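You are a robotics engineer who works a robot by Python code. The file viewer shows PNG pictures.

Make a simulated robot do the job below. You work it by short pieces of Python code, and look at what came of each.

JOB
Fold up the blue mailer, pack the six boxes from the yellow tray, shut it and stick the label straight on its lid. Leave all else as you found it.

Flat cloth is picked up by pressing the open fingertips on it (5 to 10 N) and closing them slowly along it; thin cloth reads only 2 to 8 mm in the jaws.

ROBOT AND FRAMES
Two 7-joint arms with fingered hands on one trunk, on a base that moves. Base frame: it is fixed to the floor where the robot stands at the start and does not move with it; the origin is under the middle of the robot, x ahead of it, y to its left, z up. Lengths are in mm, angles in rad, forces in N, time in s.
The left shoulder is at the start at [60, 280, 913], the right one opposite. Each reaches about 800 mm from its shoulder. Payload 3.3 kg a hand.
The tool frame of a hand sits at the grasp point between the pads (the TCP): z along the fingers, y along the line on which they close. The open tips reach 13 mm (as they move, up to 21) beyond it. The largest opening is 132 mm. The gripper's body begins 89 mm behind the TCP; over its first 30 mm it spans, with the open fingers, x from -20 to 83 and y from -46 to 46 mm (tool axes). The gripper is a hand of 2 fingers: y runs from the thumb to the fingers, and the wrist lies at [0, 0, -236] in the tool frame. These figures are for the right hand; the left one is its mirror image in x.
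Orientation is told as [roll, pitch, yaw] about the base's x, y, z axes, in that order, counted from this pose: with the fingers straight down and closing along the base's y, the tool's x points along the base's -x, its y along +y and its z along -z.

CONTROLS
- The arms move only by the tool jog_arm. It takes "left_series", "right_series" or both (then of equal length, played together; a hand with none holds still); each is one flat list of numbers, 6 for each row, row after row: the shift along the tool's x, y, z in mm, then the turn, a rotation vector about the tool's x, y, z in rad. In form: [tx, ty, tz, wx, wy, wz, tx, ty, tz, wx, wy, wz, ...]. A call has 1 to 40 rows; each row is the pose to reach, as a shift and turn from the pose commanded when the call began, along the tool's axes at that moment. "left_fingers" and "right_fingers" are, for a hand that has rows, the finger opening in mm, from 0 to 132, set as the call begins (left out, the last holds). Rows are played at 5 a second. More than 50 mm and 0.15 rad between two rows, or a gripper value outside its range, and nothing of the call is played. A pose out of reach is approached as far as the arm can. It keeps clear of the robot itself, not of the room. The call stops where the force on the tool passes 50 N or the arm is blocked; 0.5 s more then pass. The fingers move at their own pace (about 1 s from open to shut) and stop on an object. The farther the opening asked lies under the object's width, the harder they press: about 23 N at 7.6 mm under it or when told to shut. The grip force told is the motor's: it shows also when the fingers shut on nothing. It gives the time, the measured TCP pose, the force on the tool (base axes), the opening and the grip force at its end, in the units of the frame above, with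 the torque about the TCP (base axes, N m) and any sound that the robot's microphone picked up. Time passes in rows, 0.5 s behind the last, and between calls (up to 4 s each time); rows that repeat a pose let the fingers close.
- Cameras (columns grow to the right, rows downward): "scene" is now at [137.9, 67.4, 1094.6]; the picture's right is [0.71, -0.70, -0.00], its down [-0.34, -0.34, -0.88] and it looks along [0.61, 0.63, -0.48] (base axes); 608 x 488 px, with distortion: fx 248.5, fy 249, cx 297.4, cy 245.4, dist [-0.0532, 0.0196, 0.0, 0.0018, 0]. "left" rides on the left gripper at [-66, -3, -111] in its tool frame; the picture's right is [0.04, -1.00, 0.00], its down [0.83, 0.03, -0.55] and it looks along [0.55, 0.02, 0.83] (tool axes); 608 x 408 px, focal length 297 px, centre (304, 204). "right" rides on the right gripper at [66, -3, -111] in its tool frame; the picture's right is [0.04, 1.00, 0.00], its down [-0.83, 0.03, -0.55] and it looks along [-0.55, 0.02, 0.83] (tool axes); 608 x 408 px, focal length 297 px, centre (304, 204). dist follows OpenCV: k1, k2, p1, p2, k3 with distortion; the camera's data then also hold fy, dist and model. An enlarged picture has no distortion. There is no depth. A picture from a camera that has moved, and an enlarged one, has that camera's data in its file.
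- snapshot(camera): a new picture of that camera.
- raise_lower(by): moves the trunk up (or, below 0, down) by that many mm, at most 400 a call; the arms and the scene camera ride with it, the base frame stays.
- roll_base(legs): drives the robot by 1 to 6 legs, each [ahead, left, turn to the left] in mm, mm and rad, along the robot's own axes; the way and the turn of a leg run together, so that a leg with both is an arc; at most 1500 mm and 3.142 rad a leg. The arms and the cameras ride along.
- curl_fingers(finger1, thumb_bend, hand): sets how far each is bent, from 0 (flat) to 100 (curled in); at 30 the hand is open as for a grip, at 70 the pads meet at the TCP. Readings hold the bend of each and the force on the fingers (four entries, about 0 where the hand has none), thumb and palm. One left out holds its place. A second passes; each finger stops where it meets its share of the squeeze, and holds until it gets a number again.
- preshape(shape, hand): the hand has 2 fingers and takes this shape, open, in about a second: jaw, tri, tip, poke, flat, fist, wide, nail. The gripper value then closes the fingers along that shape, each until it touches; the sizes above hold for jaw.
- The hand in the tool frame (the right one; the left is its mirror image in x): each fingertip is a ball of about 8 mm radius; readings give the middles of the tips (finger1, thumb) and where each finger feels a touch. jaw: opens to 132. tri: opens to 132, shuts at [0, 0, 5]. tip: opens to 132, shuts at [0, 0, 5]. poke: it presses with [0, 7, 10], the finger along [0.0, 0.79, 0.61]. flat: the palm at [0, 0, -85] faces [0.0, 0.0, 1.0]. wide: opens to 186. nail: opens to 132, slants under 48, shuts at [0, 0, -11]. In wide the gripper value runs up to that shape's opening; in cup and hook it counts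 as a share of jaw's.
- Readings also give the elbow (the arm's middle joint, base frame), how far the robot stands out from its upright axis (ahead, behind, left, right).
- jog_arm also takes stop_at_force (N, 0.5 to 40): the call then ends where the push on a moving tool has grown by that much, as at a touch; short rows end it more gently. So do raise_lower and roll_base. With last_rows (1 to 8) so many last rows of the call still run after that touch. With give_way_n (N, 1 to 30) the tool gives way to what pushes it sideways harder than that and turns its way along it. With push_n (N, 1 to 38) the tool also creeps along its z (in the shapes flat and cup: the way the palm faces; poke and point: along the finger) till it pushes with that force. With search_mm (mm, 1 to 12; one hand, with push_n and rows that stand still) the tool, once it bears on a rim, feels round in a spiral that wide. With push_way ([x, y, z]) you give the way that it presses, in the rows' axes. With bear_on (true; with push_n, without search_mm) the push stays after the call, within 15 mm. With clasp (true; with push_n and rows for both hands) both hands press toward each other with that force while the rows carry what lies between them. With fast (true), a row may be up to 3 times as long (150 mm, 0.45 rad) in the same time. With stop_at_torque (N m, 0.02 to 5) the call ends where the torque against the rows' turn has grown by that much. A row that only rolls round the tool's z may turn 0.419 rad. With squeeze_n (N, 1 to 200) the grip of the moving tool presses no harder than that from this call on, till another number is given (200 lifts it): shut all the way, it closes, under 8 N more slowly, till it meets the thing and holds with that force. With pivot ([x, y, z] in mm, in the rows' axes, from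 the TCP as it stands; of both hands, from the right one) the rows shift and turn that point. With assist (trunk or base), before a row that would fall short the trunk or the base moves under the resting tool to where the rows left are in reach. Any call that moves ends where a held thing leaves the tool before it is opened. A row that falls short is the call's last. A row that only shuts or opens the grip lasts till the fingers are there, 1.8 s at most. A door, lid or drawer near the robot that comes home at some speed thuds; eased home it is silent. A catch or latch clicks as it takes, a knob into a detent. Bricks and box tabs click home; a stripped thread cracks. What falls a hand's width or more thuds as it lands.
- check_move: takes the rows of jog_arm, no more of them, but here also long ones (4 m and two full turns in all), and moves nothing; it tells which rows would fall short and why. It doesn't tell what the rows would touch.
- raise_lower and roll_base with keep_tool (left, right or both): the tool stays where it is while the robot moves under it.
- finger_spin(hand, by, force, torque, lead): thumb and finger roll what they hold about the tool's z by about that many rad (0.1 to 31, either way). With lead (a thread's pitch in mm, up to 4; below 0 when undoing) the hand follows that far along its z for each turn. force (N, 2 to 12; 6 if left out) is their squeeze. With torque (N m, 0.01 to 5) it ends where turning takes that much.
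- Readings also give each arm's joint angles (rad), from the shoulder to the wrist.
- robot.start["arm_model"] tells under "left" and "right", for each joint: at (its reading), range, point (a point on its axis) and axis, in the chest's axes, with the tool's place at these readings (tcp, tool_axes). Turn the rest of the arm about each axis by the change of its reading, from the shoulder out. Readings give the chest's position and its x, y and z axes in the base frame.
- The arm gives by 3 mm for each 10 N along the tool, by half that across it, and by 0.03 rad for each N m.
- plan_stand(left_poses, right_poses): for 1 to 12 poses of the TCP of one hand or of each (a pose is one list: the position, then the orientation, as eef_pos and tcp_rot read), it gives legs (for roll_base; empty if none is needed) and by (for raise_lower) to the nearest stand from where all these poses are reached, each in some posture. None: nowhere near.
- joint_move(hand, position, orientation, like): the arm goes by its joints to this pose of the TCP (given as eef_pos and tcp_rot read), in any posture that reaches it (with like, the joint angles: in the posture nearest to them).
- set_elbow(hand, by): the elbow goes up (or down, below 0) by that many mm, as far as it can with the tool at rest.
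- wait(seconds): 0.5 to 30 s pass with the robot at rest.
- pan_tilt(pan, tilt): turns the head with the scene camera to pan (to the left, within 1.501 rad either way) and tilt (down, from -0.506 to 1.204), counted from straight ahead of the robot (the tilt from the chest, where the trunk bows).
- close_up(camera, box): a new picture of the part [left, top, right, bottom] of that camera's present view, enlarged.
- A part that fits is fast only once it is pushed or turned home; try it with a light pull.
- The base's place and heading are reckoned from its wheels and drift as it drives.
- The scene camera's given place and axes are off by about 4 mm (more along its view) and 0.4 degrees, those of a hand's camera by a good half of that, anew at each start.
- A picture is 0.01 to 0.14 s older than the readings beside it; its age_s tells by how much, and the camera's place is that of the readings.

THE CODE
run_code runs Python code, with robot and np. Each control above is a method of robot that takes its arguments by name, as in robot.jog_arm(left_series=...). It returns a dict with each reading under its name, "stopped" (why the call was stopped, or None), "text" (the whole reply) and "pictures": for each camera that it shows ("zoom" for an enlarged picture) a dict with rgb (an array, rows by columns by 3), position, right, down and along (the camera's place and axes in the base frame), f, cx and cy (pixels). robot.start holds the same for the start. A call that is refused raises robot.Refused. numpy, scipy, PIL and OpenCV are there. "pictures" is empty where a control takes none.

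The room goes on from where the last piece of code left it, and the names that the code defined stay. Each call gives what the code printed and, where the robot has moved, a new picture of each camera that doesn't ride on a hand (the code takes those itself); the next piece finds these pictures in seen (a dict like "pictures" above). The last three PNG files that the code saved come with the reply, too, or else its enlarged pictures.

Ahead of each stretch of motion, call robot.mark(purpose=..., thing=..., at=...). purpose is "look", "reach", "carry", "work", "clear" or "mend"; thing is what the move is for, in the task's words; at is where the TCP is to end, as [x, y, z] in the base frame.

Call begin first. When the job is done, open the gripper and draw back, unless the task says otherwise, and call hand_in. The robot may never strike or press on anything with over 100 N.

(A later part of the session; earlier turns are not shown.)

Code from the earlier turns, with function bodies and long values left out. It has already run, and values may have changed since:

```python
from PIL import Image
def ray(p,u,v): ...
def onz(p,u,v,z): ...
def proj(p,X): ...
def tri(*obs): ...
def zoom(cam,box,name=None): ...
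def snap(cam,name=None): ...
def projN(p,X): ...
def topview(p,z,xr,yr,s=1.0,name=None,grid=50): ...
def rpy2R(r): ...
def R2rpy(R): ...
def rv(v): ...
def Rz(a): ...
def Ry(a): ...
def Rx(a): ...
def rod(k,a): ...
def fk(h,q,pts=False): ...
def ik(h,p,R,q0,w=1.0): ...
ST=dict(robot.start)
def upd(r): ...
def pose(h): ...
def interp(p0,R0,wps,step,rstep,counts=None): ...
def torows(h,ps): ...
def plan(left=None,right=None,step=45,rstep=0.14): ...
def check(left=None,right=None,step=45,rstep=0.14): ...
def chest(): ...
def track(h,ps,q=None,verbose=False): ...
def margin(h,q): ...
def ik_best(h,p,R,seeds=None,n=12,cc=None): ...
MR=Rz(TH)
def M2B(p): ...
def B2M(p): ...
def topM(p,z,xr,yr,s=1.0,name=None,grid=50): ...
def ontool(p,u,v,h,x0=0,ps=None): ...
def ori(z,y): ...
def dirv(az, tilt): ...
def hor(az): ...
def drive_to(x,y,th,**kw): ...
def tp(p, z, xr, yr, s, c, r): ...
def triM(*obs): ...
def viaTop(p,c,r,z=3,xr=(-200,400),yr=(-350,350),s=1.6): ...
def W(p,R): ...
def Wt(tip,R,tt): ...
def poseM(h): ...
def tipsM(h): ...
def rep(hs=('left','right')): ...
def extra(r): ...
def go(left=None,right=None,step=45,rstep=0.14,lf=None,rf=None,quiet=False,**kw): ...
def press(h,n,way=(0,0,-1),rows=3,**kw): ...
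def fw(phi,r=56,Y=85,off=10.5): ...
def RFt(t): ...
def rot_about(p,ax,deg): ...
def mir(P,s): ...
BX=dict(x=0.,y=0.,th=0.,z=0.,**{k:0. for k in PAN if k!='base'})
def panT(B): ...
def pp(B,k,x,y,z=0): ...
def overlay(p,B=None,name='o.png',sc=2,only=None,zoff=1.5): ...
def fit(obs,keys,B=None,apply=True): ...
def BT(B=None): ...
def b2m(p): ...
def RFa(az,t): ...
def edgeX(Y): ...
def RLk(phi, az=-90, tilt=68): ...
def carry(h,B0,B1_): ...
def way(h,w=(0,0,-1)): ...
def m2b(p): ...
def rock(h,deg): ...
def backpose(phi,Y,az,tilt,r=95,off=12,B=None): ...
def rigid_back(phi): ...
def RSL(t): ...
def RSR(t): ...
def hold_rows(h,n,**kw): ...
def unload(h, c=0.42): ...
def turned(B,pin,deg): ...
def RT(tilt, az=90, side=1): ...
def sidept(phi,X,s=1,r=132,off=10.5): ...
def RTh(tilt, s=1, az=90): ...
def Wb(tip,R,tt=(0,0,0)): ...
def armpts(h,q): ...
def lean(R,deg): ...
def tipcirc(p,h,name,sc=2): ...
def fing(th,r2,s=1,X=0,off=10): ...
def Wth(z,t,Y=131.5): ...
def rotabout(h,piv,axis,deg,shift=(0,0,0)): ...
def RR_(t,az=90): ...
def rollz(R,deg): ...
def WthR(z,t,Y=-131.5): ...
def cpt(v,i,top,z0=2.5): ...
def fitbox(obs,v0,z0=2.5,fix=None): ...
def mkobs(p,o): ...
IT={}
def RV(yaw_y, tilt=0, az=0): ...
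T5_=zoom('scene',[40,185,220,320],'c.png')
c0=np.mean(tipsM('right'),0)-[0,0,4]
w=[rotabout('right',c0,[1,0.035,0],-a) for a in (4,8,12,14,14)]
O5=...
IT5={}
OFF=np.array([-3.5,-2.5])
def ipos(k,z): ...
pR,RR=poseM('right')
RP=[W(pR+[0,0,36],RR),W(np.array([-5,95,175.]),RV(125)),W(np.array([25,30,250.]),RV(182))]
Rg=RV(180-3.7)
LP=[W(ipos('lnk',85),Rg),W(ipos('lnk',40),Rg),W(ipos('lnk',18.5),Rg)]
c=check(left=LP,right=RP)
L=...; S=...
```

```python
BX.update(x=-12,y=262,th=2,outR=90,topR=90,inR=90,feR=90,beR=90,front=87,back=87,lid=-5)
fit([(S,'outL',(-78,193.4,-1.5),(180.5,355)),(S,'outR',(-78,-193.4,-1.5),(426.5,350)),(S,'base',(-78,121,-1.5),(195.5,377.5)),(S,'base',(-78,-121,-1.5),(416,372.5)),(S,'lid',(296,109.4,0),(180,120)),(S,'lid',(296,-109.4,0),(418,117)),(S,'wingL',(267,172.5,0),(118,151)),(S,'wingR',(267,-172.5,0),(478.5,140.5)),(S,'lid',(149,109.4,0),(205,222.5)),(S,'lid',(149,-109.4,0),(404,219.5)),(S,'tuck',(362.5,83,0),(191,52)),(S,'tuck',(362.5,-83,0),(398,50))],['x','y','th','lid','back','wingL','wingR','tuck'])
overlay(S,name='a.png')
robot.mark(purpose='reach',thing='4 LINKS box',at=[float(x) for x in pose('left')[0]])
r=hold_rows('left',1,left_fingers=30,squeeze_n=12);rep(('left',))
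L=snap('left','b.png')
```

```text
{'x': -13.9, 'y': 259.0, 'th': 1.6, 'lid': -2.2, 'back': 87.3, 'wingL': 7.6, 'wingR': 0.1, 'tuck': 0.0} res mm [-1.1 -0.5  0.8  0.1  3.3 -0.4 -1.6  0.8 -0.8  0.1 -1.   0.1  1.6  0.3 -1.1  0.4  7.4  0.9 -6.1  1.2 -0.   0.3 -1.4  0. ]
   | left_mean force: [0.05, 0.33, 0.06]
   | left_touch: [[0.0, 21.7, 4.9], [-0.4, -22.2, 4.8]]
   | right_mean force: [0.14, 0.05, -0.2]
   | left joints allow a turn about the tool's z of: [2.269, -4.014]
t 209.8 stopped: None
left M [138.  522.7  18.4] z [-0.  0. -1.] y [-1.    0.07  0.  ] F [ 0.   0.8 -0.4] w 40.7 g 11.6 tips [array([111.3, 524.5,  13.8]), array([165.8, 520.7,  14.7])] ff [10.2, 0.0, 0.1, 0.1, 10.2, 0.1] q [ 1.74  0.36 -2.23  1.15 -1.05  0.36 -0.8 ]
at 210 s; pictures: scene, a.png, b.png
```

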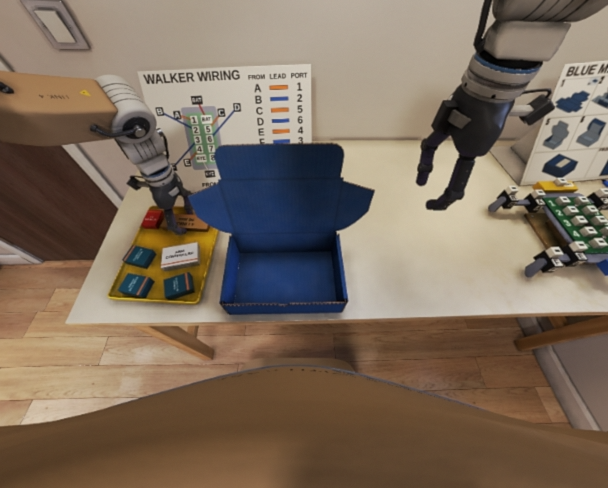

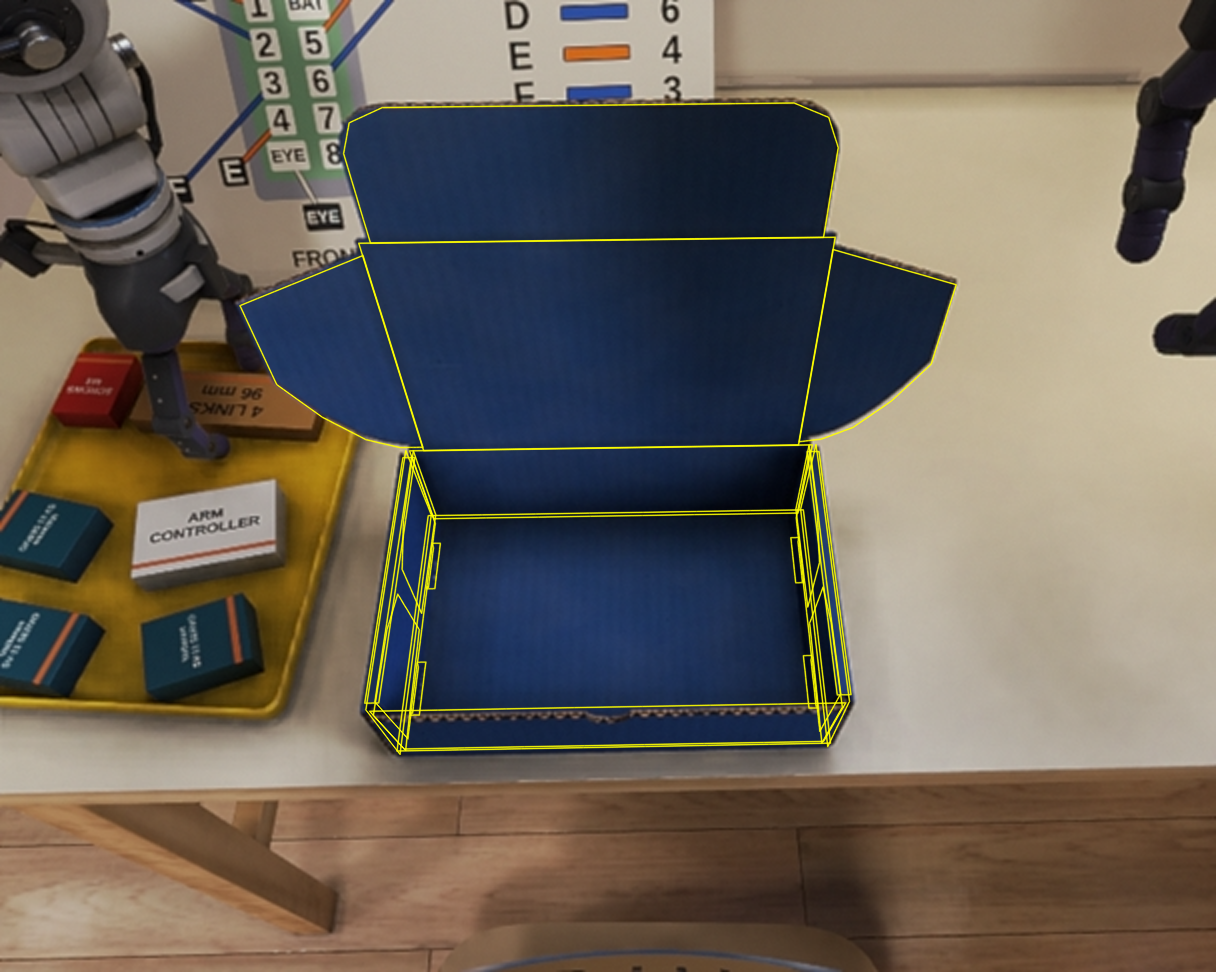

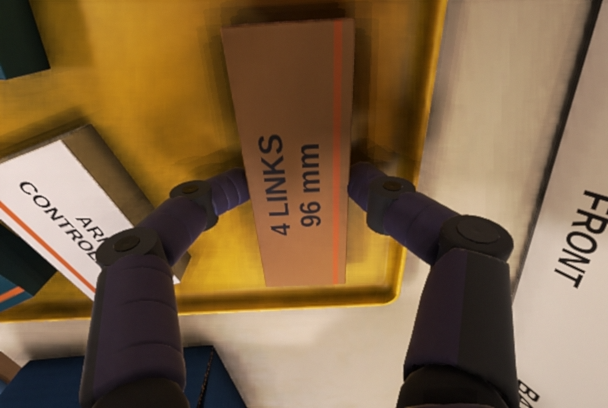

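```python
BX.update(x=-15.5,y=260.5,th=1.7);Rb,tb=BT();YB=270+1.7
def item_off(p,uvs,ztop):
    P=np.array([B2M(onz(p,*uv,820+ztop)) for uv in uvs]);t,R=poseM('left');return (R.T@(P.mean(0)-t)).round(1)
o=item_off(L,[(220,27),(354,18),(345,284),(263,285)],18);print('offset in tool',o)
def place_path(start_yaw,X,Y,z,via):
    p=poseM('left')[0];w=[W(p+[-3,1,44],RV(start_yaw))]
    for (x,y,zz,f) in via: w.append(W(np.array([x,y,zz],float),RV(start_yaw+f*(YB-start_yaw))))
    w+=[Wb([X,Y+22,106],RV(YB)),Wb([X,Y,z+50],RV(YB)),Wb([X,Y,z+10],RV(YB)),Wb([X,Y,z],RV(YB))]
    return w
w=place_path(176.3,3-o[0],-35,19.6,[(55,530,104,0.28),(-8,470,112,0.72),(-14,380,112,1)])
c=check(left=w)
if 'short' not in c['text']:
    robot.mark(purpose='carry',thing='4 LINKS box',at=[float(x) for x in w[-1][0]])
    r=go(left=w)
    S=zoom('scene',[130,120,440,368],'a.png');L=snap('left','b.png')
```

```text
offset in tool [-1.5  3.1  0.4]
check 21 rows: every row is in reach
left fingertips at the last pose, as now bent (base frame): [[498.0, 649.0, 834.0], [482.0, 702.0, 835.0]]
   | left_touch: [[0.3, 22.0, 4.8], [0.2, -22.2, 4.0]]
   | left joints allow a turn about the tool's z of: [0.698, -1.396]
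t 215.0 stopped: None
left M [-10.4 226.3  18.3] z [ 0. -0. -1.] y [ 0.03 -1.    0.  ] F [ 0.2  0.  -0.1] w 40.1 g 12.2 tips [array([ -9.7, 199.5,  13.7]), array([-11. , 254.1,  14.6])] ff [10.5, 0.1, 0.0, 0.0, 10.4, 0.0] q [ 1.71 -0.26 -2.01  1.42 -1.12  0.18  1.72]
at 215 s; pictures: scene, a.png, b.png
```

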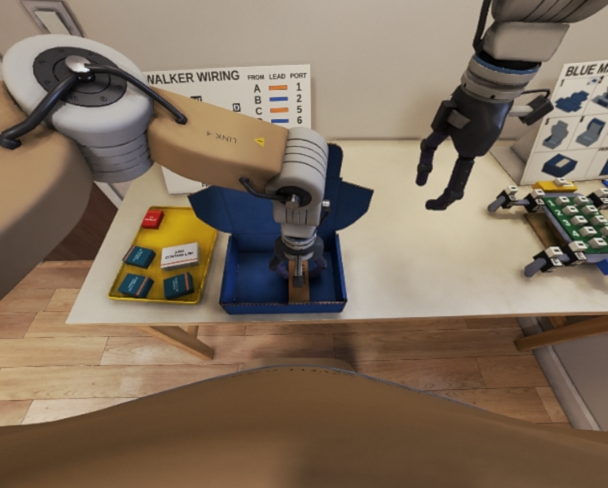

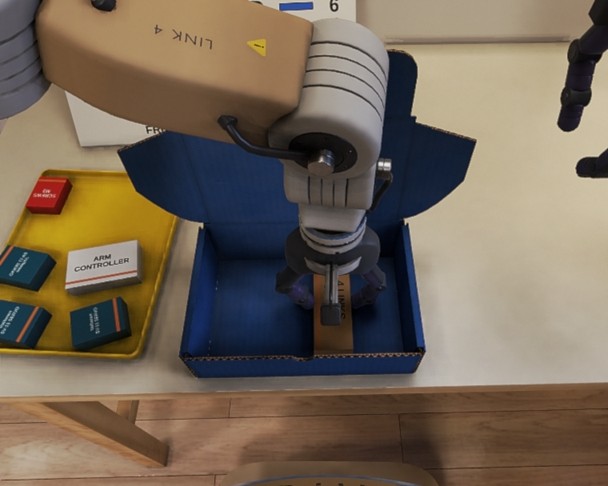

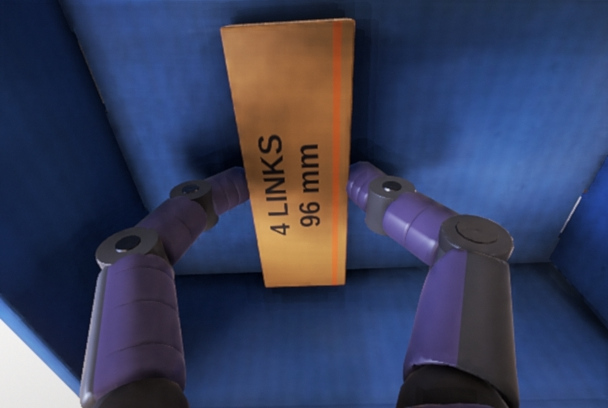

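```python
def fetch_path(k,yaw,z,via):
    p=poseM('left')[0];w=[W(p+[0,0,2.5],RV(YB)),W(np.array([p[0]-1,p[1]+2,max(66,p[2]+35)]),RV(YB)),W(np.array([-12,p[1]+35,104.]),RV(YB))]
    for (x,y,zz,f) in via: w.append(W(np.array([x,y,zz],float),RV(YB+f*(yaw-YB))))
    w+=[W(ipos(k,62),RV(yaw)),W(ipos(k,z+12),RV(yaw)),W(ipos(k,z),RV(yaw))]
    return w
w=fetch_path('ctl',192.3,20.5,[(-14,400,110,0.35),(15,480,98,0.8)])
c=check(left=w)
if 'short' not in c['text']:
    robot.mark(purpose='reach',thing='ARM CONTROLLER box',at=[float(x) for x in w[-1][0]])
    r=go(left=w,lf=62)
    S=zoom('scene',[130,120,440,368],'a.png');L=snap('left','b.png')
```

```text
check 18 rows: every row is in reach
left fingertips at the last pose, as now bent (base frame): [[438.0, 949.0, 838.0], [487.0, 974.0, 839.0]]
   | left joints allow a turn about the tool's z of: [2.793, -3.316]
t 219.7 stopped: None
left M [ 35.6 510.1  22.9] z [ 0.    0.01 -1.  ] y [-0.98 -0.22 -0.  ] F [ 0.   0.1 -0.2] w 62.0 g 0.0 tips [array([ -1.8, 500.9,  17.4]), array([ 74.6, 518.8,  18.1])] ff [0.1, 0.0, 0.0, 0.0, 0.0, 0.0] q [ 1.83  0.58 -2.19  1.81 -1.05  0.07 -0.17]
at 220 s; pictures: scene, a.png, b.png
```

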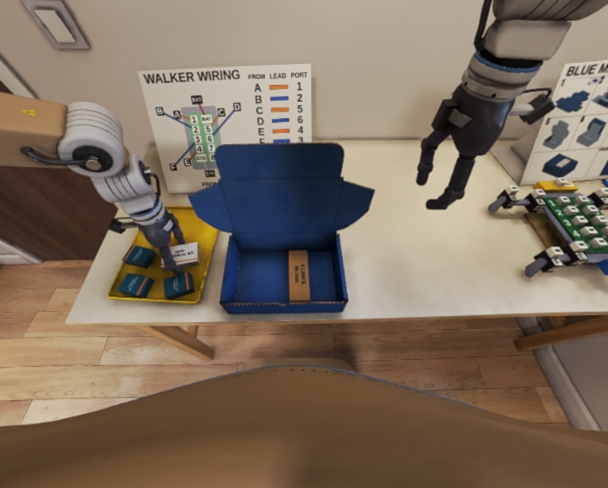

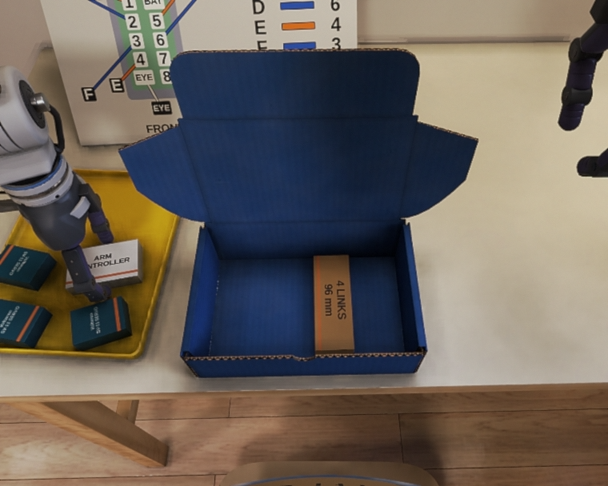

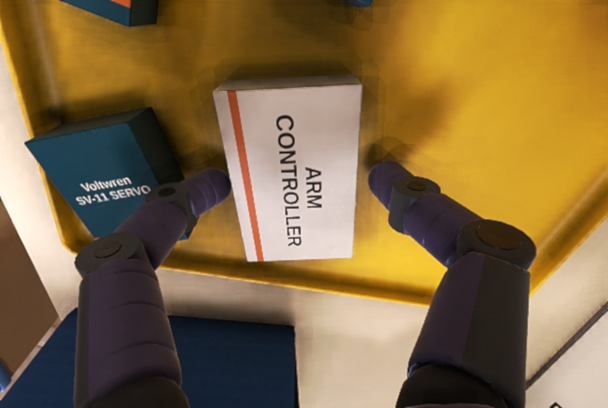

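```python
o=item_off(L,[(213,92),(363,84),(352,257),(247,262)],21.5);print('offset in tool',o)
r=upd(robot.jog_arm(left_series=[0,2.2,3,0,0,0],left_fingers=40,squeeze_n=12));extra(r);rep(('left',))
if ST['left_grip_force']<9: r=hold_rows('left',2);rep(('left',))
zg=poseM('left')[0][2];L=snap('left','c.png')
ok=48<ST['left_gripper_width']<56 and ST['left_grip_force']>8
w=place_path(192.3,3-o[0],39,zg+1.2,[(18,492,104,0.3),(-12,440,112,0.8),(-14,380,112,1)])
c=check(left=w)
if ok and 'short' not in c['text']:
    robot.mark(purpose='carry',thing='ARM CONTROLLER box',at=[float(x) for x in w[-1][0]])
    r=go(left=w)
    S=zoom('scene',[130,120,440,368],'a.png');L=snap('left','b.png')
```

```text
offset in tool [-0.3  3.5  1.4]
   | left_touch: [[0.1, 26.4, 5.6], [-0.4, -26.7, 3.8]]
   | left joints allow a turn about the tool's z of: [2.967, -3.316]
t 220.4 stopped: None
left M [ 33.6 510.1  18. ] z [ 0.    0.01 -1.  ] y [-0.98 -0.22 -0.  ] F [-0.6  0.7  0.2] w 51.9 g 12.0 tips [array([  0.2, 502.3,  12.4]), array([ 67. , 517.2,  13.8])] ff [1.6, 0.0, 0.0, 0.0, 1.6, 0.1] q [ 1.82  0.58 -2.19  1.82 -1.05  0.06 -0.17]
check 16 rows: every row is in reach
left fingertips at the last pose, as now bent (base frame): [[477.0, 712.0, 837.0], [458.0, 777.0, 837.0]]
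   | left_touch: [[0.7, 26.8, 5.1], [0.3, -27.6, 4.9]]
   | left joints allow a turn about the tool's z of: [3.665, -1.396]
t 224.7 stopped: None
left M [-14.7 299.7  21.8] z [-0.   -0.01 -1.  ] y [ 0.03 -1.    0.01] F [-0.5  0.   0.1] w 47.6 g 11.8 tips [array([-12.9, 268.6,  17.5]), array([-16.1, 331.4,  16.4])] ff [11.2, 0.0, 0.0, 0.0, 11.2, 0.0] q [ 1.72 -0.   -2.    1.72 -1.12  0.07  1.73]
at 225 s; pictures: scene, c.png, a.png, b.png
```

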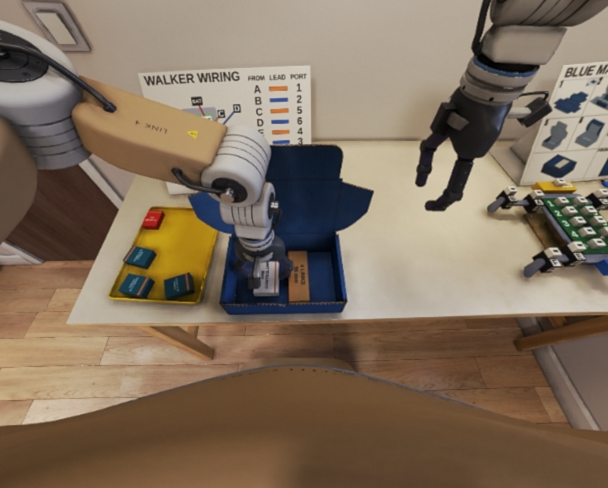

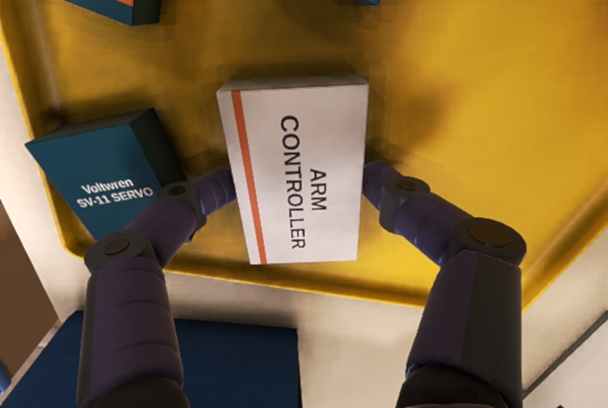

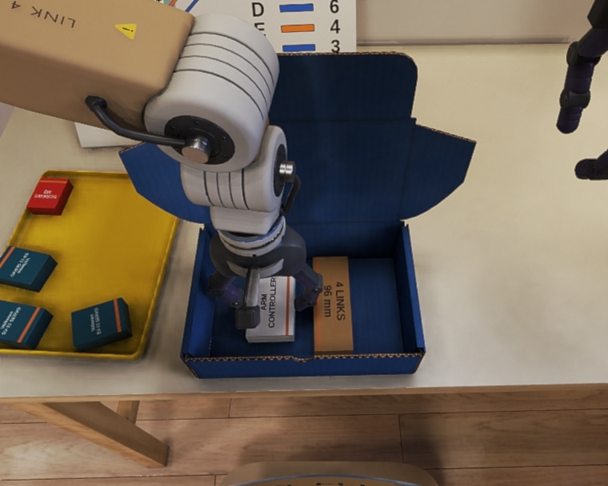

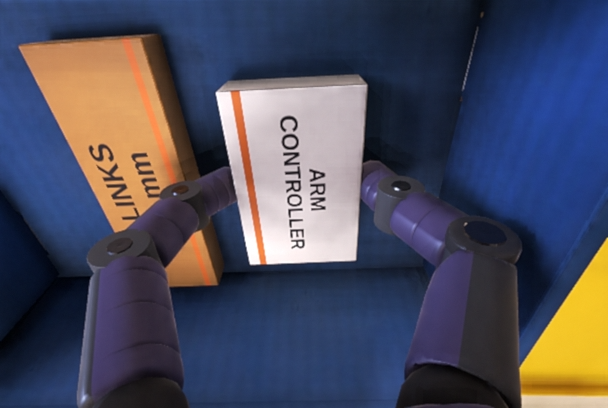

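```python
def setcmd(h,wp): ST[h+'_eef_pos']=[float(x) for x in wp[0]]
print('measured-target',(np.array(ST['left_eef_pos'])-w[-1][0]).round(1));setcmd('left',w[-1])
w=fetch_path('sB',289.4,22,[(-20,420,108,0.6),(-38,484,92,1)])
c=check(left=w)
if 'short' not in c['text']:
    robot.mark(purpose='reach',thing='SV-11 SERVO box',at=[float(x) for x in w[-1][0]])
    r=go(left=w,lf=67)
    print('measured-target',(np.array(ST['left_eef_pos'])-w[-1][0]).round(1))
    S=zoom('scene',[130,120,440,368],'a.png');L=snap('left','b.png')
```

```text
measured-target [-1.3 -0.2  2.6]
check 11 rows: every row is in reach
left fingertips at the last pose, as now bent (base frame): [[410.0, 899.0, 840.0], [374.0, 952.0, 840.0]]
   | left joints allow a turn about the tool's z of: [4.712, -1.222]
t 228.1 stopped: None
left M [-40.8 494.3  25.8] z [-0.  0. -1.] y [ 0.33 -0.94 -0.  ] F [-0.2 -0.3  0.7] w 67.8 g 0.1 tips [array([-26.4, 454.6,  20.7]), array([-54.1, 533.5,  20.6])] ff [0.0, 0.0, 0.0, 0.1, 0.0, 0.1] q [ 1.8   0.66 -2.11  2.17 -1.14 -0.09  1.78]
measured-target [0.7 0.6 3.8]
at 228 s; pictures: scene, a.png, b.png
```

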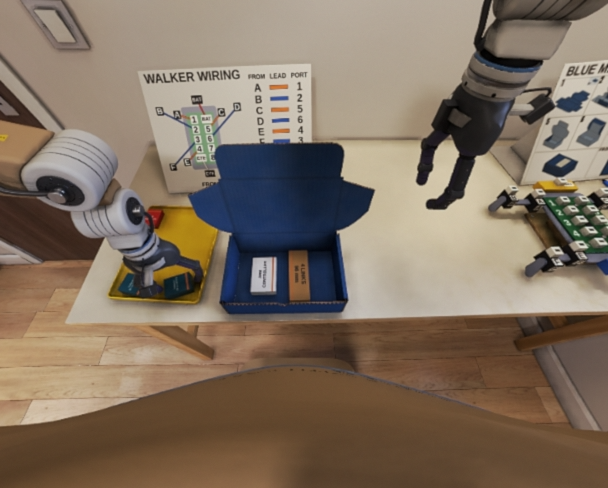

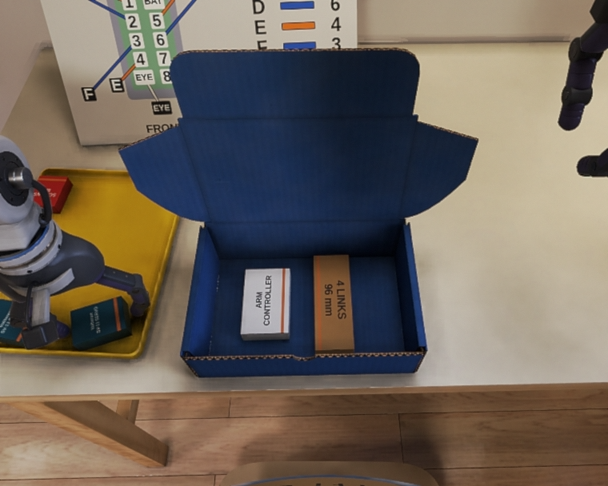

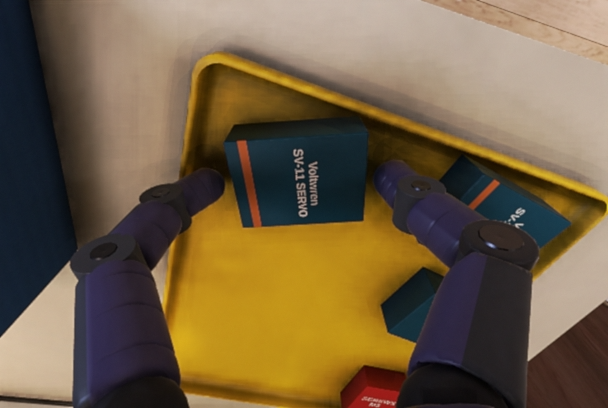

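```python
o=item_off(L,[(224,142),(367,132),(364,221),(243,227)],24.5);print('offset in tool',o)
r=upd(robot.jog_arm(left_series=[0,0,1.5,0,0,0]*2,left_fingers=44,squeeze_n=12));extra(r);rep(('left',))
zg=poseM('left')[0][2];L=snap('left','c.png')
ok=50<ST['left_gripper_width']<60 and ST['left_grip_force']>8
def place2(start_yaw,X,Y,z,via):
    p=poseM('left')[0];w=[W(p+[0,0,44],RV(start_yaw))]
    for (x,y,zz,f) in via: w.append(W(np.array([x,y,zz],float),RV(start_yaw+f*(YB-start_yaw))))
    w+=[Wb([X,Y+16,104],RV(YB)),Wb([X,Y,z+32],RV(YB)),Wb([X,Y,z+7],RV(YB)),Wb([X,Y,z],RV(YB))]
    return w
w=place2(289.4,25.5-o[0],39,zg+20,[(-32,465,108,0.4),(-14,385,114,0.9)])
c=check(left=w)
if ok and 'short' not in c['text']:
    robot.mark(purpose='carry',thing='SV-11 SERVO box',at=[float(x) for x in w[-1][0]])
    r=go(left=w);print('measured-target',(np.array(ST['left_eef_pos'])-w[-1][0]).round(1))
    S=zoom('scene',[130,120,440,368],'a.png');L=snap('left','b.png')
```

```text
offset in tool [-2.7  2.3  1.3]
   | left_touch: [[0.2, 29.5, 4.6], [-0.7, -29.4, 3.6]]
   | left joints allow a turn about the tool's z of: [4.712, -1.222]
t 229.0 stopped: None
left M [-40.3 493.7  22.9] z [-0.  0. -1.] y [ 0.33 -0.94 -0.  ] F [ 1.  -0.5 -0.3] w 53.5 g 12.4 tips [array([-28.5, 460.7,  18.1]), array([-51.3, 526.8,  19.2])] ff [8.2, 0.0, 0.1, 0.1, 8.3, 0.0] q [ 1.8   0.65 -2.11  2.16 -1.14 -0.1   1.78]
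check 10 rows: every row is in reach
left fingertips at the last pose, as now bent (base frame): [[500.0, 718.0, 858.0], [480.0, 785.0, 859.0]]
   | left_touch: [[0.5, 29.2, 5.1], [0.2, -29.4, 3.7]]
   | left joints allow a turn about the tool's z of: [3.491, -1.396]
t 232.0 stopped: None
left M [  9.6 299.1  43.1] z [ 0.  0. -1.] y [ 0.03 -1.   -0.  ] F [ 0.3  0.1 -0.9] w 52.9 g 12.5 tips [array([ 10.7, 264.1,  38.4]), array([  8.6, 332.4,  39.2])] ff [10.5, 0.0, 0.0, 0.0, 10.7, 0.1] q [ 1.78 -0.01 -1.99  1.64 -1.14  0.16  1.66]
measured-target [-1.5 -1.7  0.2]
at 232 s; pictures: scene, c.png, a.png, b.png
```

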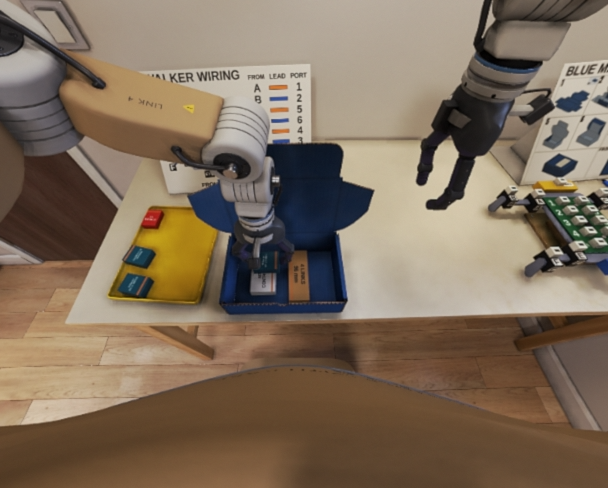

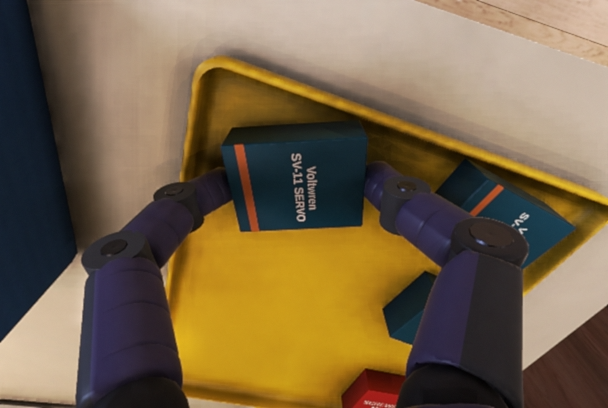

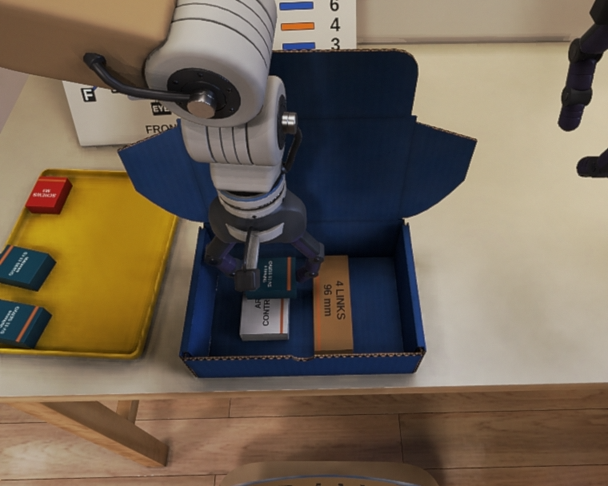

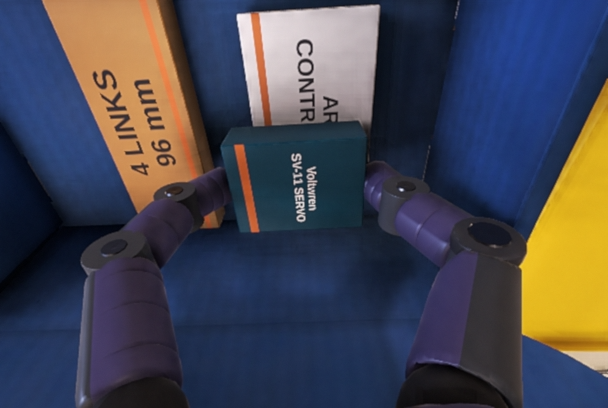

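```python
def bright(p,name,g=0.55):
    Image.fromarray((255*(p['rgb']/255.)**g).astype(np.uint8)).save(name)
Za=zoom('scene',[105,238,175,306]);bright(Za,'a.png')
Zb=zoom('scene',[130,195,180,240]);bright(Zb,'b.png',0.7)
```

```text
at 232 s; pictures: a.png, b.png
```

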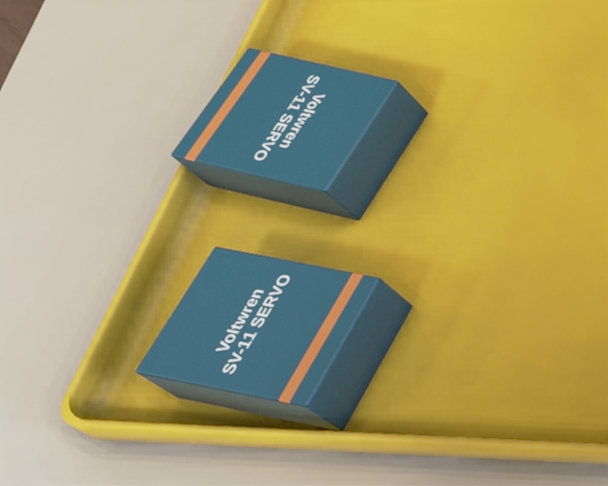

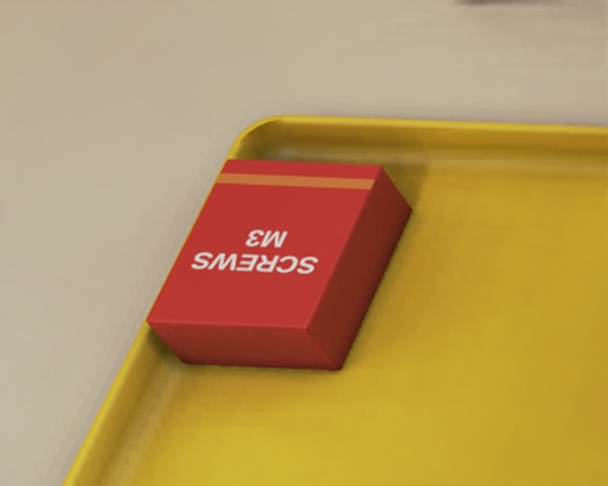

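```python
IT5['sA']=fitbox(mkobs(Za,([(215,247),(380,277),(307,407),(136,371)],{1:(412,306),2:(343,430),3:(180,398)})),IT['sA'])
IT5['sC']=fitbox(mkobs(Za,([(249,48),(397,80),(327,193),(171,155)],{1:(428,114),2:(360,220),3:(207,183)})),IT['sC'])
IT5['scr']=fitbox(mkobs(Zb,([(226,159),(383,166),(307,328),(147,322)],{1:(412,209),2:(340,370),3:(184,363)})),IT['scr'])
print('rim inner far',[B2M(onz(Zb,*uv,832)).round(1) for uv in [(300,124),(450,128),(600,134)]],'left',[B2M(onz(Zb,*uv,832)).round(1) for uv in [(232,160),(152,330),(85,470)]])
print('floor edge far',[B2M(onz(Zb,*uv,822.5)).round(1) for uv in [(450,152),(600,157)]])
w=fetch_path('sA',270+IT5['sA'][2],21.5,[(-22,440,108,0.4),(-40,560,96,0.9)])
c=check(left=w)
if 'short' not in c['text']:
    robot.mark(purpose='reach',thing='SV-11 SERVO box',at=[float(x) for x in w[-1][0]])
    r=go(left=w,lf=69);print('measured-target',(np.array(ST['left_eef_pos'])-w[-1][0]).round(1))
    S=zoom('scene',[130,120,440,368],'a.png');L=snap('left','b.png')
```

```text
[-39.1 595.1 -10.5  43.4  57.2  21.4] rms 0.23
[ 35.9 614.6 -13.2  43.3  58.   20.6] rms 0.35
[152.7 620.2  -2.5  51.3  39.7  16.8] rms 0.16
rim inner far [array([197.6, 630.1,  12. ]), array([196.6, 590.9,  12. ]), array([194.8, 551.6,  12. ])] left [array([185.3, 643.6,  12. ]), array([130.9, 644.8,  12. ]), array([ 89.5, 646. ,  12. ])]
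floor edge far [array([196.7, 595.2,   2.5]), array([195.3, 555.5,   2.5])]
check 14 rows: every row is in reach
left fingertips at the last pose, as now bent (base frame): [[369.0, 988.0, 837.0], [364.0, 1057.0, 838.0]]
   | left joints allow a turn about the tool's z of: [3.84, -2.094]
t 235.9 stopped: None
left M [-41.9 592.4  21.8] z [ 0.  0. -1.] y [-0.19 -0.98 -0.  ] F [0.1 0.2 0.6] w 69.0 g 0.1 tips [array([-49. , 550.4,  16.5]), array([-33.7, 634.8,  16.6])] ff [0.1, 0.0, 0.0, 0.0, 0.1, 0.0] q [ 1.81  0.99 -2.15  2.1  -1.17 -0.1   0.87]
measured-target [ 0.7 -0.   0.3]
at 236 s; pictures: scene, a.png, b.png
```

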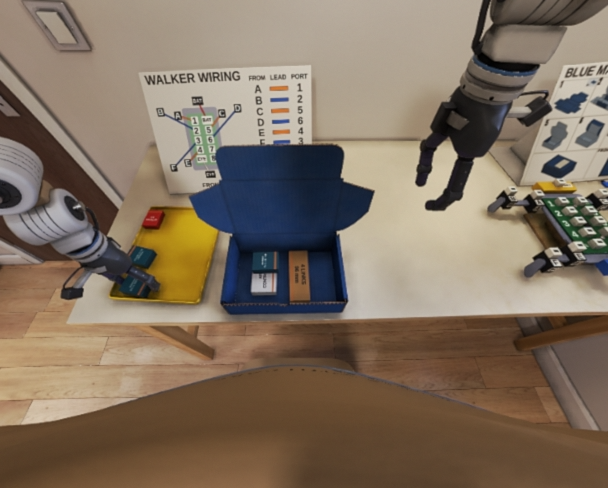

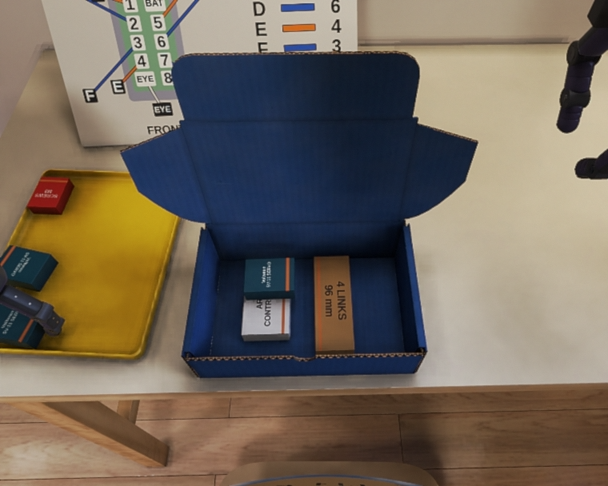

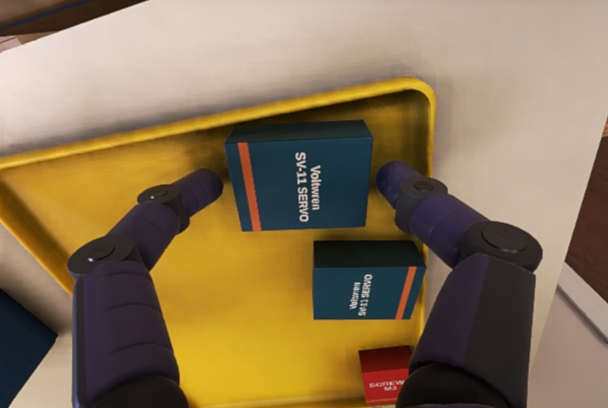

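```python
o=item_off(L,[(225,144),(373,138),(366,226),(241,231)],24);print('offset in tool',o)
r=hold_rows('left',2,left_fingers=44,squeeze_n=12);rep(('left',))
zg=poseM('left')[0][2]
ok=50<ST['left_gripper_width']<60 and ST['left_grip_force']>8
w=place2(259.5,-23.5-o[0],40,zg+20,[(-42,545,104,0.2),(-40,470,112,0.6),(-38,385,114,1)])
c=check(left=w)
if ok and 'short' not in c['text']:
    robot.mark(purpose='carry',thing='SV-11 SERVO box',at=[float(x) for x in w[-1][0]])
    r=go(left=w);print('measured-target',(np.array(ST['left_eef_pos'])-w[-1][0]).round(1))
    S=zoom('scene',[130,120,440,368],'a.png');L=snap('left','b.png')
```

```text
offset in tool [-3.2  2.8 -2.2]
   | left_mean force: [-0.03, 0.32, 0.11]
   | left_touch: [[-0.3, 29.2, 5.3], [0.1, -28.5, 3.6]]
   | right_mean force: [0.07, -0.05, -0.01]
   | left joints allow a turn about the tool's z of: [3.84, -2.094]
t 236.9 stopped: None
left M [-42.  592.7  21.5] z [ 0.  0. -1.] y [-0.18 -0.98 -0.  ] F [-0.2 -0.7  0.5] w 53.6 g 11.8 tips [array([-48. , 559.1,  16.2]), array([-35.6, 627.1,  17.5])] ff [10.3, 0.0, 0.1, 0.1, 10.4, 0.1] q [ 1.81  0.99 -2.15  2.1  -1.17 -0.1   0.87]
check 12 rows: every row is in reach
left fingertips at the last pose, as now bent (base frame): [[454.0, 708.0, 857.0], [435.0, 774.0, 858.0]]
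   | left_touch: [[0.5, 29.3, 4.9], [0.4, -28.1, 3.5]]
   | left joints allow a turn about the tool's z of: [4.189, -1.222]
t 240.4 stopped: None
left M [-36.7 300.8  41.7] z [ 0. -0. -1.] y [ 0.03 -1.    0.  ] F [-0.6 -0.6 -1.5] w 53.4 g 11.6 tips [array([-35.4, 266. ,  36.6]), array([-38.1, 334.4,  37.5])] ff [10.7, 0.0, 0.0, 0.0, 10.7, 0.0] q [ 1.8   0.   -1.98  1.86 -1.12  0.08  1.85]
measured-target [0.  0.9 0.2]
at 240 s; pictures: scene, a.png, b.png
```

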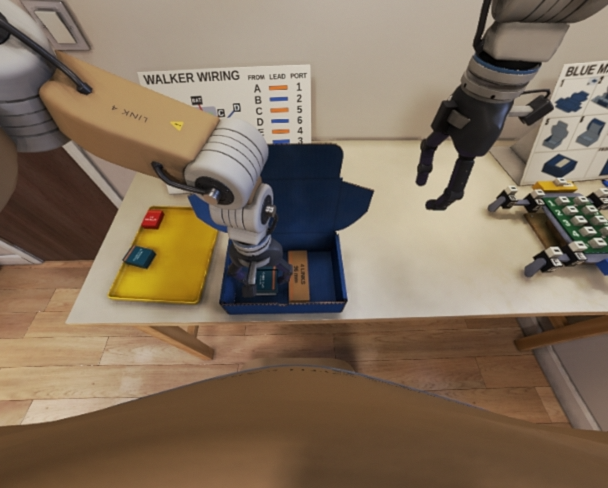

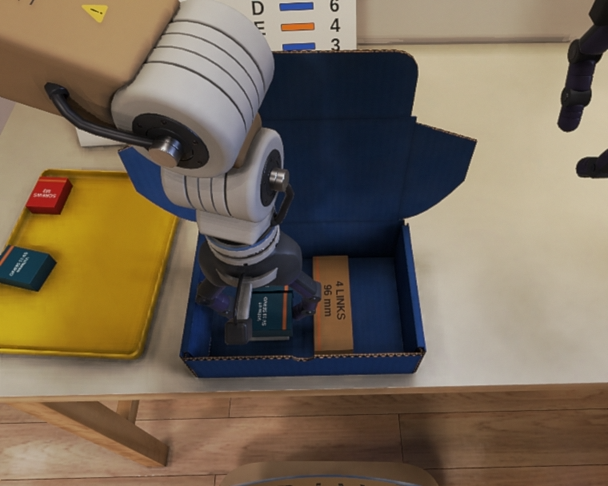

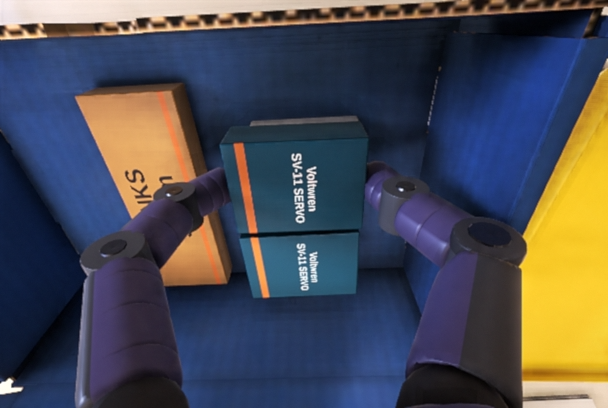

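```python
def RVl(yaw,ln):  # wrist leaning to the camera's side
    R=RV(yaw,ln);return R if R[:,2]@RV(yaw)[:,0]>0 else RV(yaw,-ln)
Rs=RVl(180+IT5['scr'][2],10);print(Rs[:,2].round(2))
q=np.array(ST['left_joint angles'])
for tg in [W(ipos('scr',19),Rs),Wb([0,-80,21],RVl(181.7,10))]:
    q,e=track('left',[tg],q if q[6]<0.5 else np.array([1.7,0.3,-2.2,1.2,-1,0.3,-0.7]));print(q.round(2),e)
p=poseM('left')[0]
w=[W(p+[0,0,2.5],RV(YB)),W(p+[0,2,36],RV(YB)),W(np.array([-34,335,106.]),RV(YB)),W(np.array([-20,430,112.]),RVl(245,3)),W(np.array([40,530,100.]),RVl(205,7)),W(ipos('scr',62)+[-2,7,0],Rs)]
c=check(left=w)
if 'short' not in c['text']:
    robot.mark(purpose='reach',thing='SCREWS M3 box',at=[float(x) for x in M2B(ipos('scr',19))])
    r=go(left=w,lf=65);print('measured-target',(np.array(ST['left_eef_pos'])-w[-1][0]).round(1))
    S=zoom('scene',[130,120,440,368],'a.png');L=snap('left','b.png')
```

```text
[-0.01 -0.17 -0.98]
[ 1.7   0.49 -2.44  0.85 -0.84  0.74 -1.05] 0.015098249904232487
[ 1.66 -0.21 -1.95  1.44 -1.01  0.09  0.13] 0.017226227511791238
check 17 rows: every row is in reach
left fingertips at the last pose, as now bent (base frame): [[508.0, 1092.0, 877.0], [576.0, 1106.0, 878.0]]
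   | left joints allow a turn about the tool's z of: [1.92, -4.712]
t 244.4 stopped: None
left M [148.7 625.7  62. ] z [-0.01 -0.17 -0.98] y [-1.    0.05  0.01] F [-0.2 -0.9  0.9] w 64.6 g 0.0 tips [array([108. , 626.6,  57.5]), array([189.8, 622.4,  57.1])] ff [0.0, 0.0, 0.1, 0.1, 0.0, 0.1] q [ 1.75  0.52 -2.29  0.8  -1.11  0.7  -1.24]
measured-target [1.2 1.4 0. ]
at 244 s; pictures: scene, a.png, b.png
```

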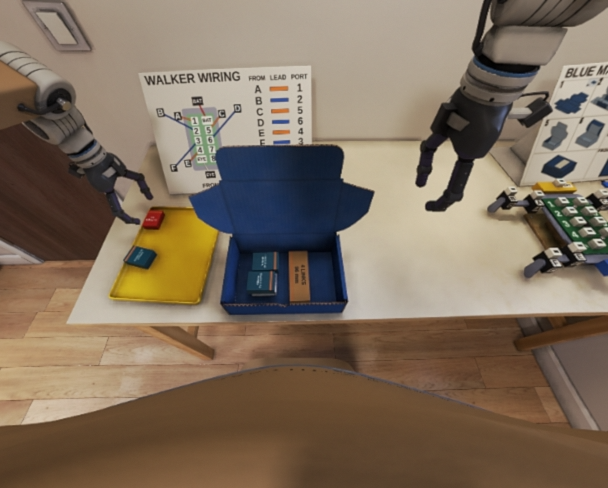

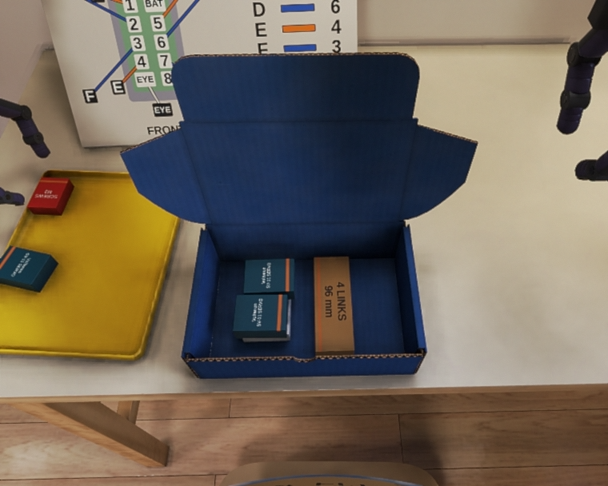

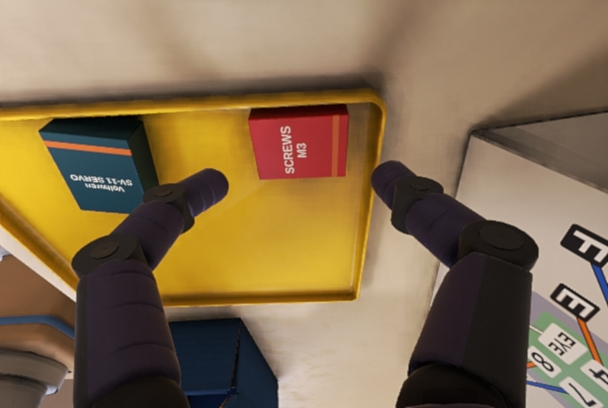

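```python
t,R=poseM('left')
P=np.array([B2M(onz(L,*uv,839.3)) for uv in [(248,120),(349,116),(346,177),(260,179)]])-3.0*R[:,1];print(P.round(1),P.mean(0).round(1))
print('rim',[(B2M(onz(L,*uv,832))-3.0*R[:,1]).round(1) for uv in [(379,120),(371,180),(358,280)]])
cs=P.mean(0)
if np.linalg.norm(cs[:2]-ipos('scr',0)[:2])<6:
    g=np.array([cs[0]-0.5,cs[1]+0.8,19.5])
    w=[W(g+[0,4,26],Rs),W(g+[0,2,13],Rs),W(g+[0,0.6,4],Rs),W(g,Rs)]
    r=go(left=w,lf=58);print('measured-target',(np.array(ST['left_eef_pos'])-w[-1][0]).round(1))
    L=snap('left','b.png')
    if max(ST['left_finger forces'])<3 and np.linalg.norm(ST['left_force'])<3:
        r=hold_rows('left',2,left_fingers=38,squeeze_n=12);rep(('left',))
        L=snap('left','c.png')
```

```text
[[123.3 637.6  19.3]
 [175.1 635.1  19.3]
 [173.9 595.5  19.3]
 [122.  598.7  19.3]] [148.6 616.7  19.3]
rim [array([192.2, 627.5,  12. ]), array([190.6, 585.7,  12. ]), array([186.6, 468.5,  12. ])]
   | left_touch: [[-4.3, 36.6, 13.3], [-0.5, -46.1, 2.6]]
   | left joints allow a turn about the tool's z of: [2.094, -4.538]
t 245.8 stopped: None
left M [149.4 618.7  19.4] z [-0.   -0.17 -0.98] y [-1.    0.04 -0.  ] F [-1.9  0.1  1.6] w 57.1 g 0.0 tips [array([113.1, 618.7,  14.2]), array([186.1, 617.5,  15.3])] ff [0.6, 0.1, 0.0, 0.1, 1.6, 0.0] q [ 1.64  0.52 -2.2   0.78 -1.08  0.61 -1.24]
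measured-target [ 1.   1.5 -0.1]
   | left_mean force: [-0.58, 0.18, 0.75]
   | left_touch: [[-0.1, 25.9, 5.2], [0.7, -25.7, 3.8]]
   | right_mean force: [0.19, -0.1, -0.1]
   | left joints allow a turn about the tool's z of: [2.094, -4.712]
t 247.3 stopped: None
left M [148.4 617.6  17.9] z [-0.   -0.17 -0.99] y [-1.    0.04 -0.  ] F [ 0.4 -0.3 -0.4] w 47.1 g 12.1 tips [array([117.6, 618.3,  12.3]), array([180.2, 615.6,  13.8])] ff [11.6, 0.0, 0.0, 0.0, 11.1, 0.0] q [ 1.65  0.52 -2.19  0.79 -1.09  0.6  -1.23]
at 247 s; pictures: scene, b.png, c.png
```

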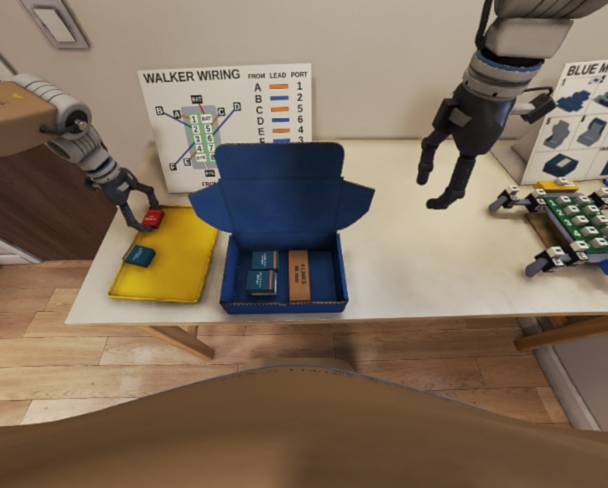

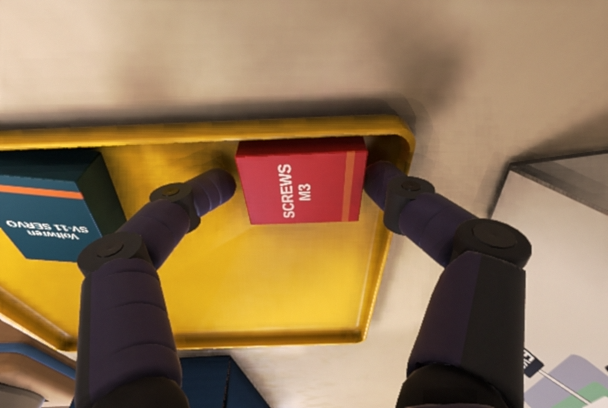

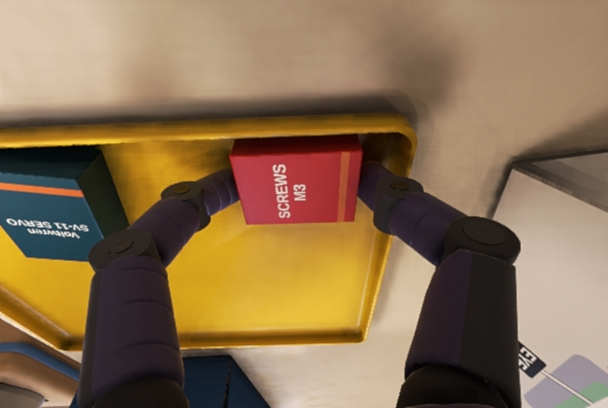

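```python
p=poseM('left')[0];zg=p[2];Rp=RVl(181.7,10)
w=[W(p+[-2,0,42],Rs),W(np.array([70,570,100.]),Rs),W(np.array([-18,480,114.]),Rp),W(np.array([-24,390,116.]),Rp),Wb([-2,-40,108],Rp),Wb([0,-76,84],Rp),Wb([0,-79,zg+30],Rp),Wb([0,-79,zg+8],Rp),Wb([0,-79,zg+1.3],Rp)]
c=check(left=w)
if 'short' not in c['text']:
    robot.mark(purpose='carry',thing='SCREWS M3 box',at=[float(x) for x in w[-1][0]])
    r=go(left=w);print('measured-target',(np.array(ST['left_eef_pos'])-w[-1][0]).round(1))
    S=zoom('scene',[130,120,440,368],'a.png');L=snap('left','b.png')
```

```text
check 18 rows: every row is in reach
left fingertips at the last pose, as now bent (base frame): [[468.0, 620.0, 837.0], [528.0, 637.0, 838.0]]
   | left_touch: [[0.6, 26.3, 5.0], [-0.3, -26.1, 3.7]]
   | left joints allow a turn about the tool's z of: [1.571, -3.142]
t 252.0 stopped: None
left M [-14.  180.5  22.9] z [ 0.01 -0.17 -0.98] y [-1.   -0.03  0.  ] F [ 1.5  0.4 -0.3] w 46.6 g 12.2 tips [array([-44.8, 179. ,  17.3]), array([ 17.8, 180.7,  18.8])] ff [11.1, 0.1, 0.0, 0.1, 11.0, 0.0] q [ 1.64 -0.2  -1.9   1.44 -1.06  0.06  0.12]
measured-target [-0.6 -1.2  3.7]
at 252 s; pictures: scene, a.png, b.png
```

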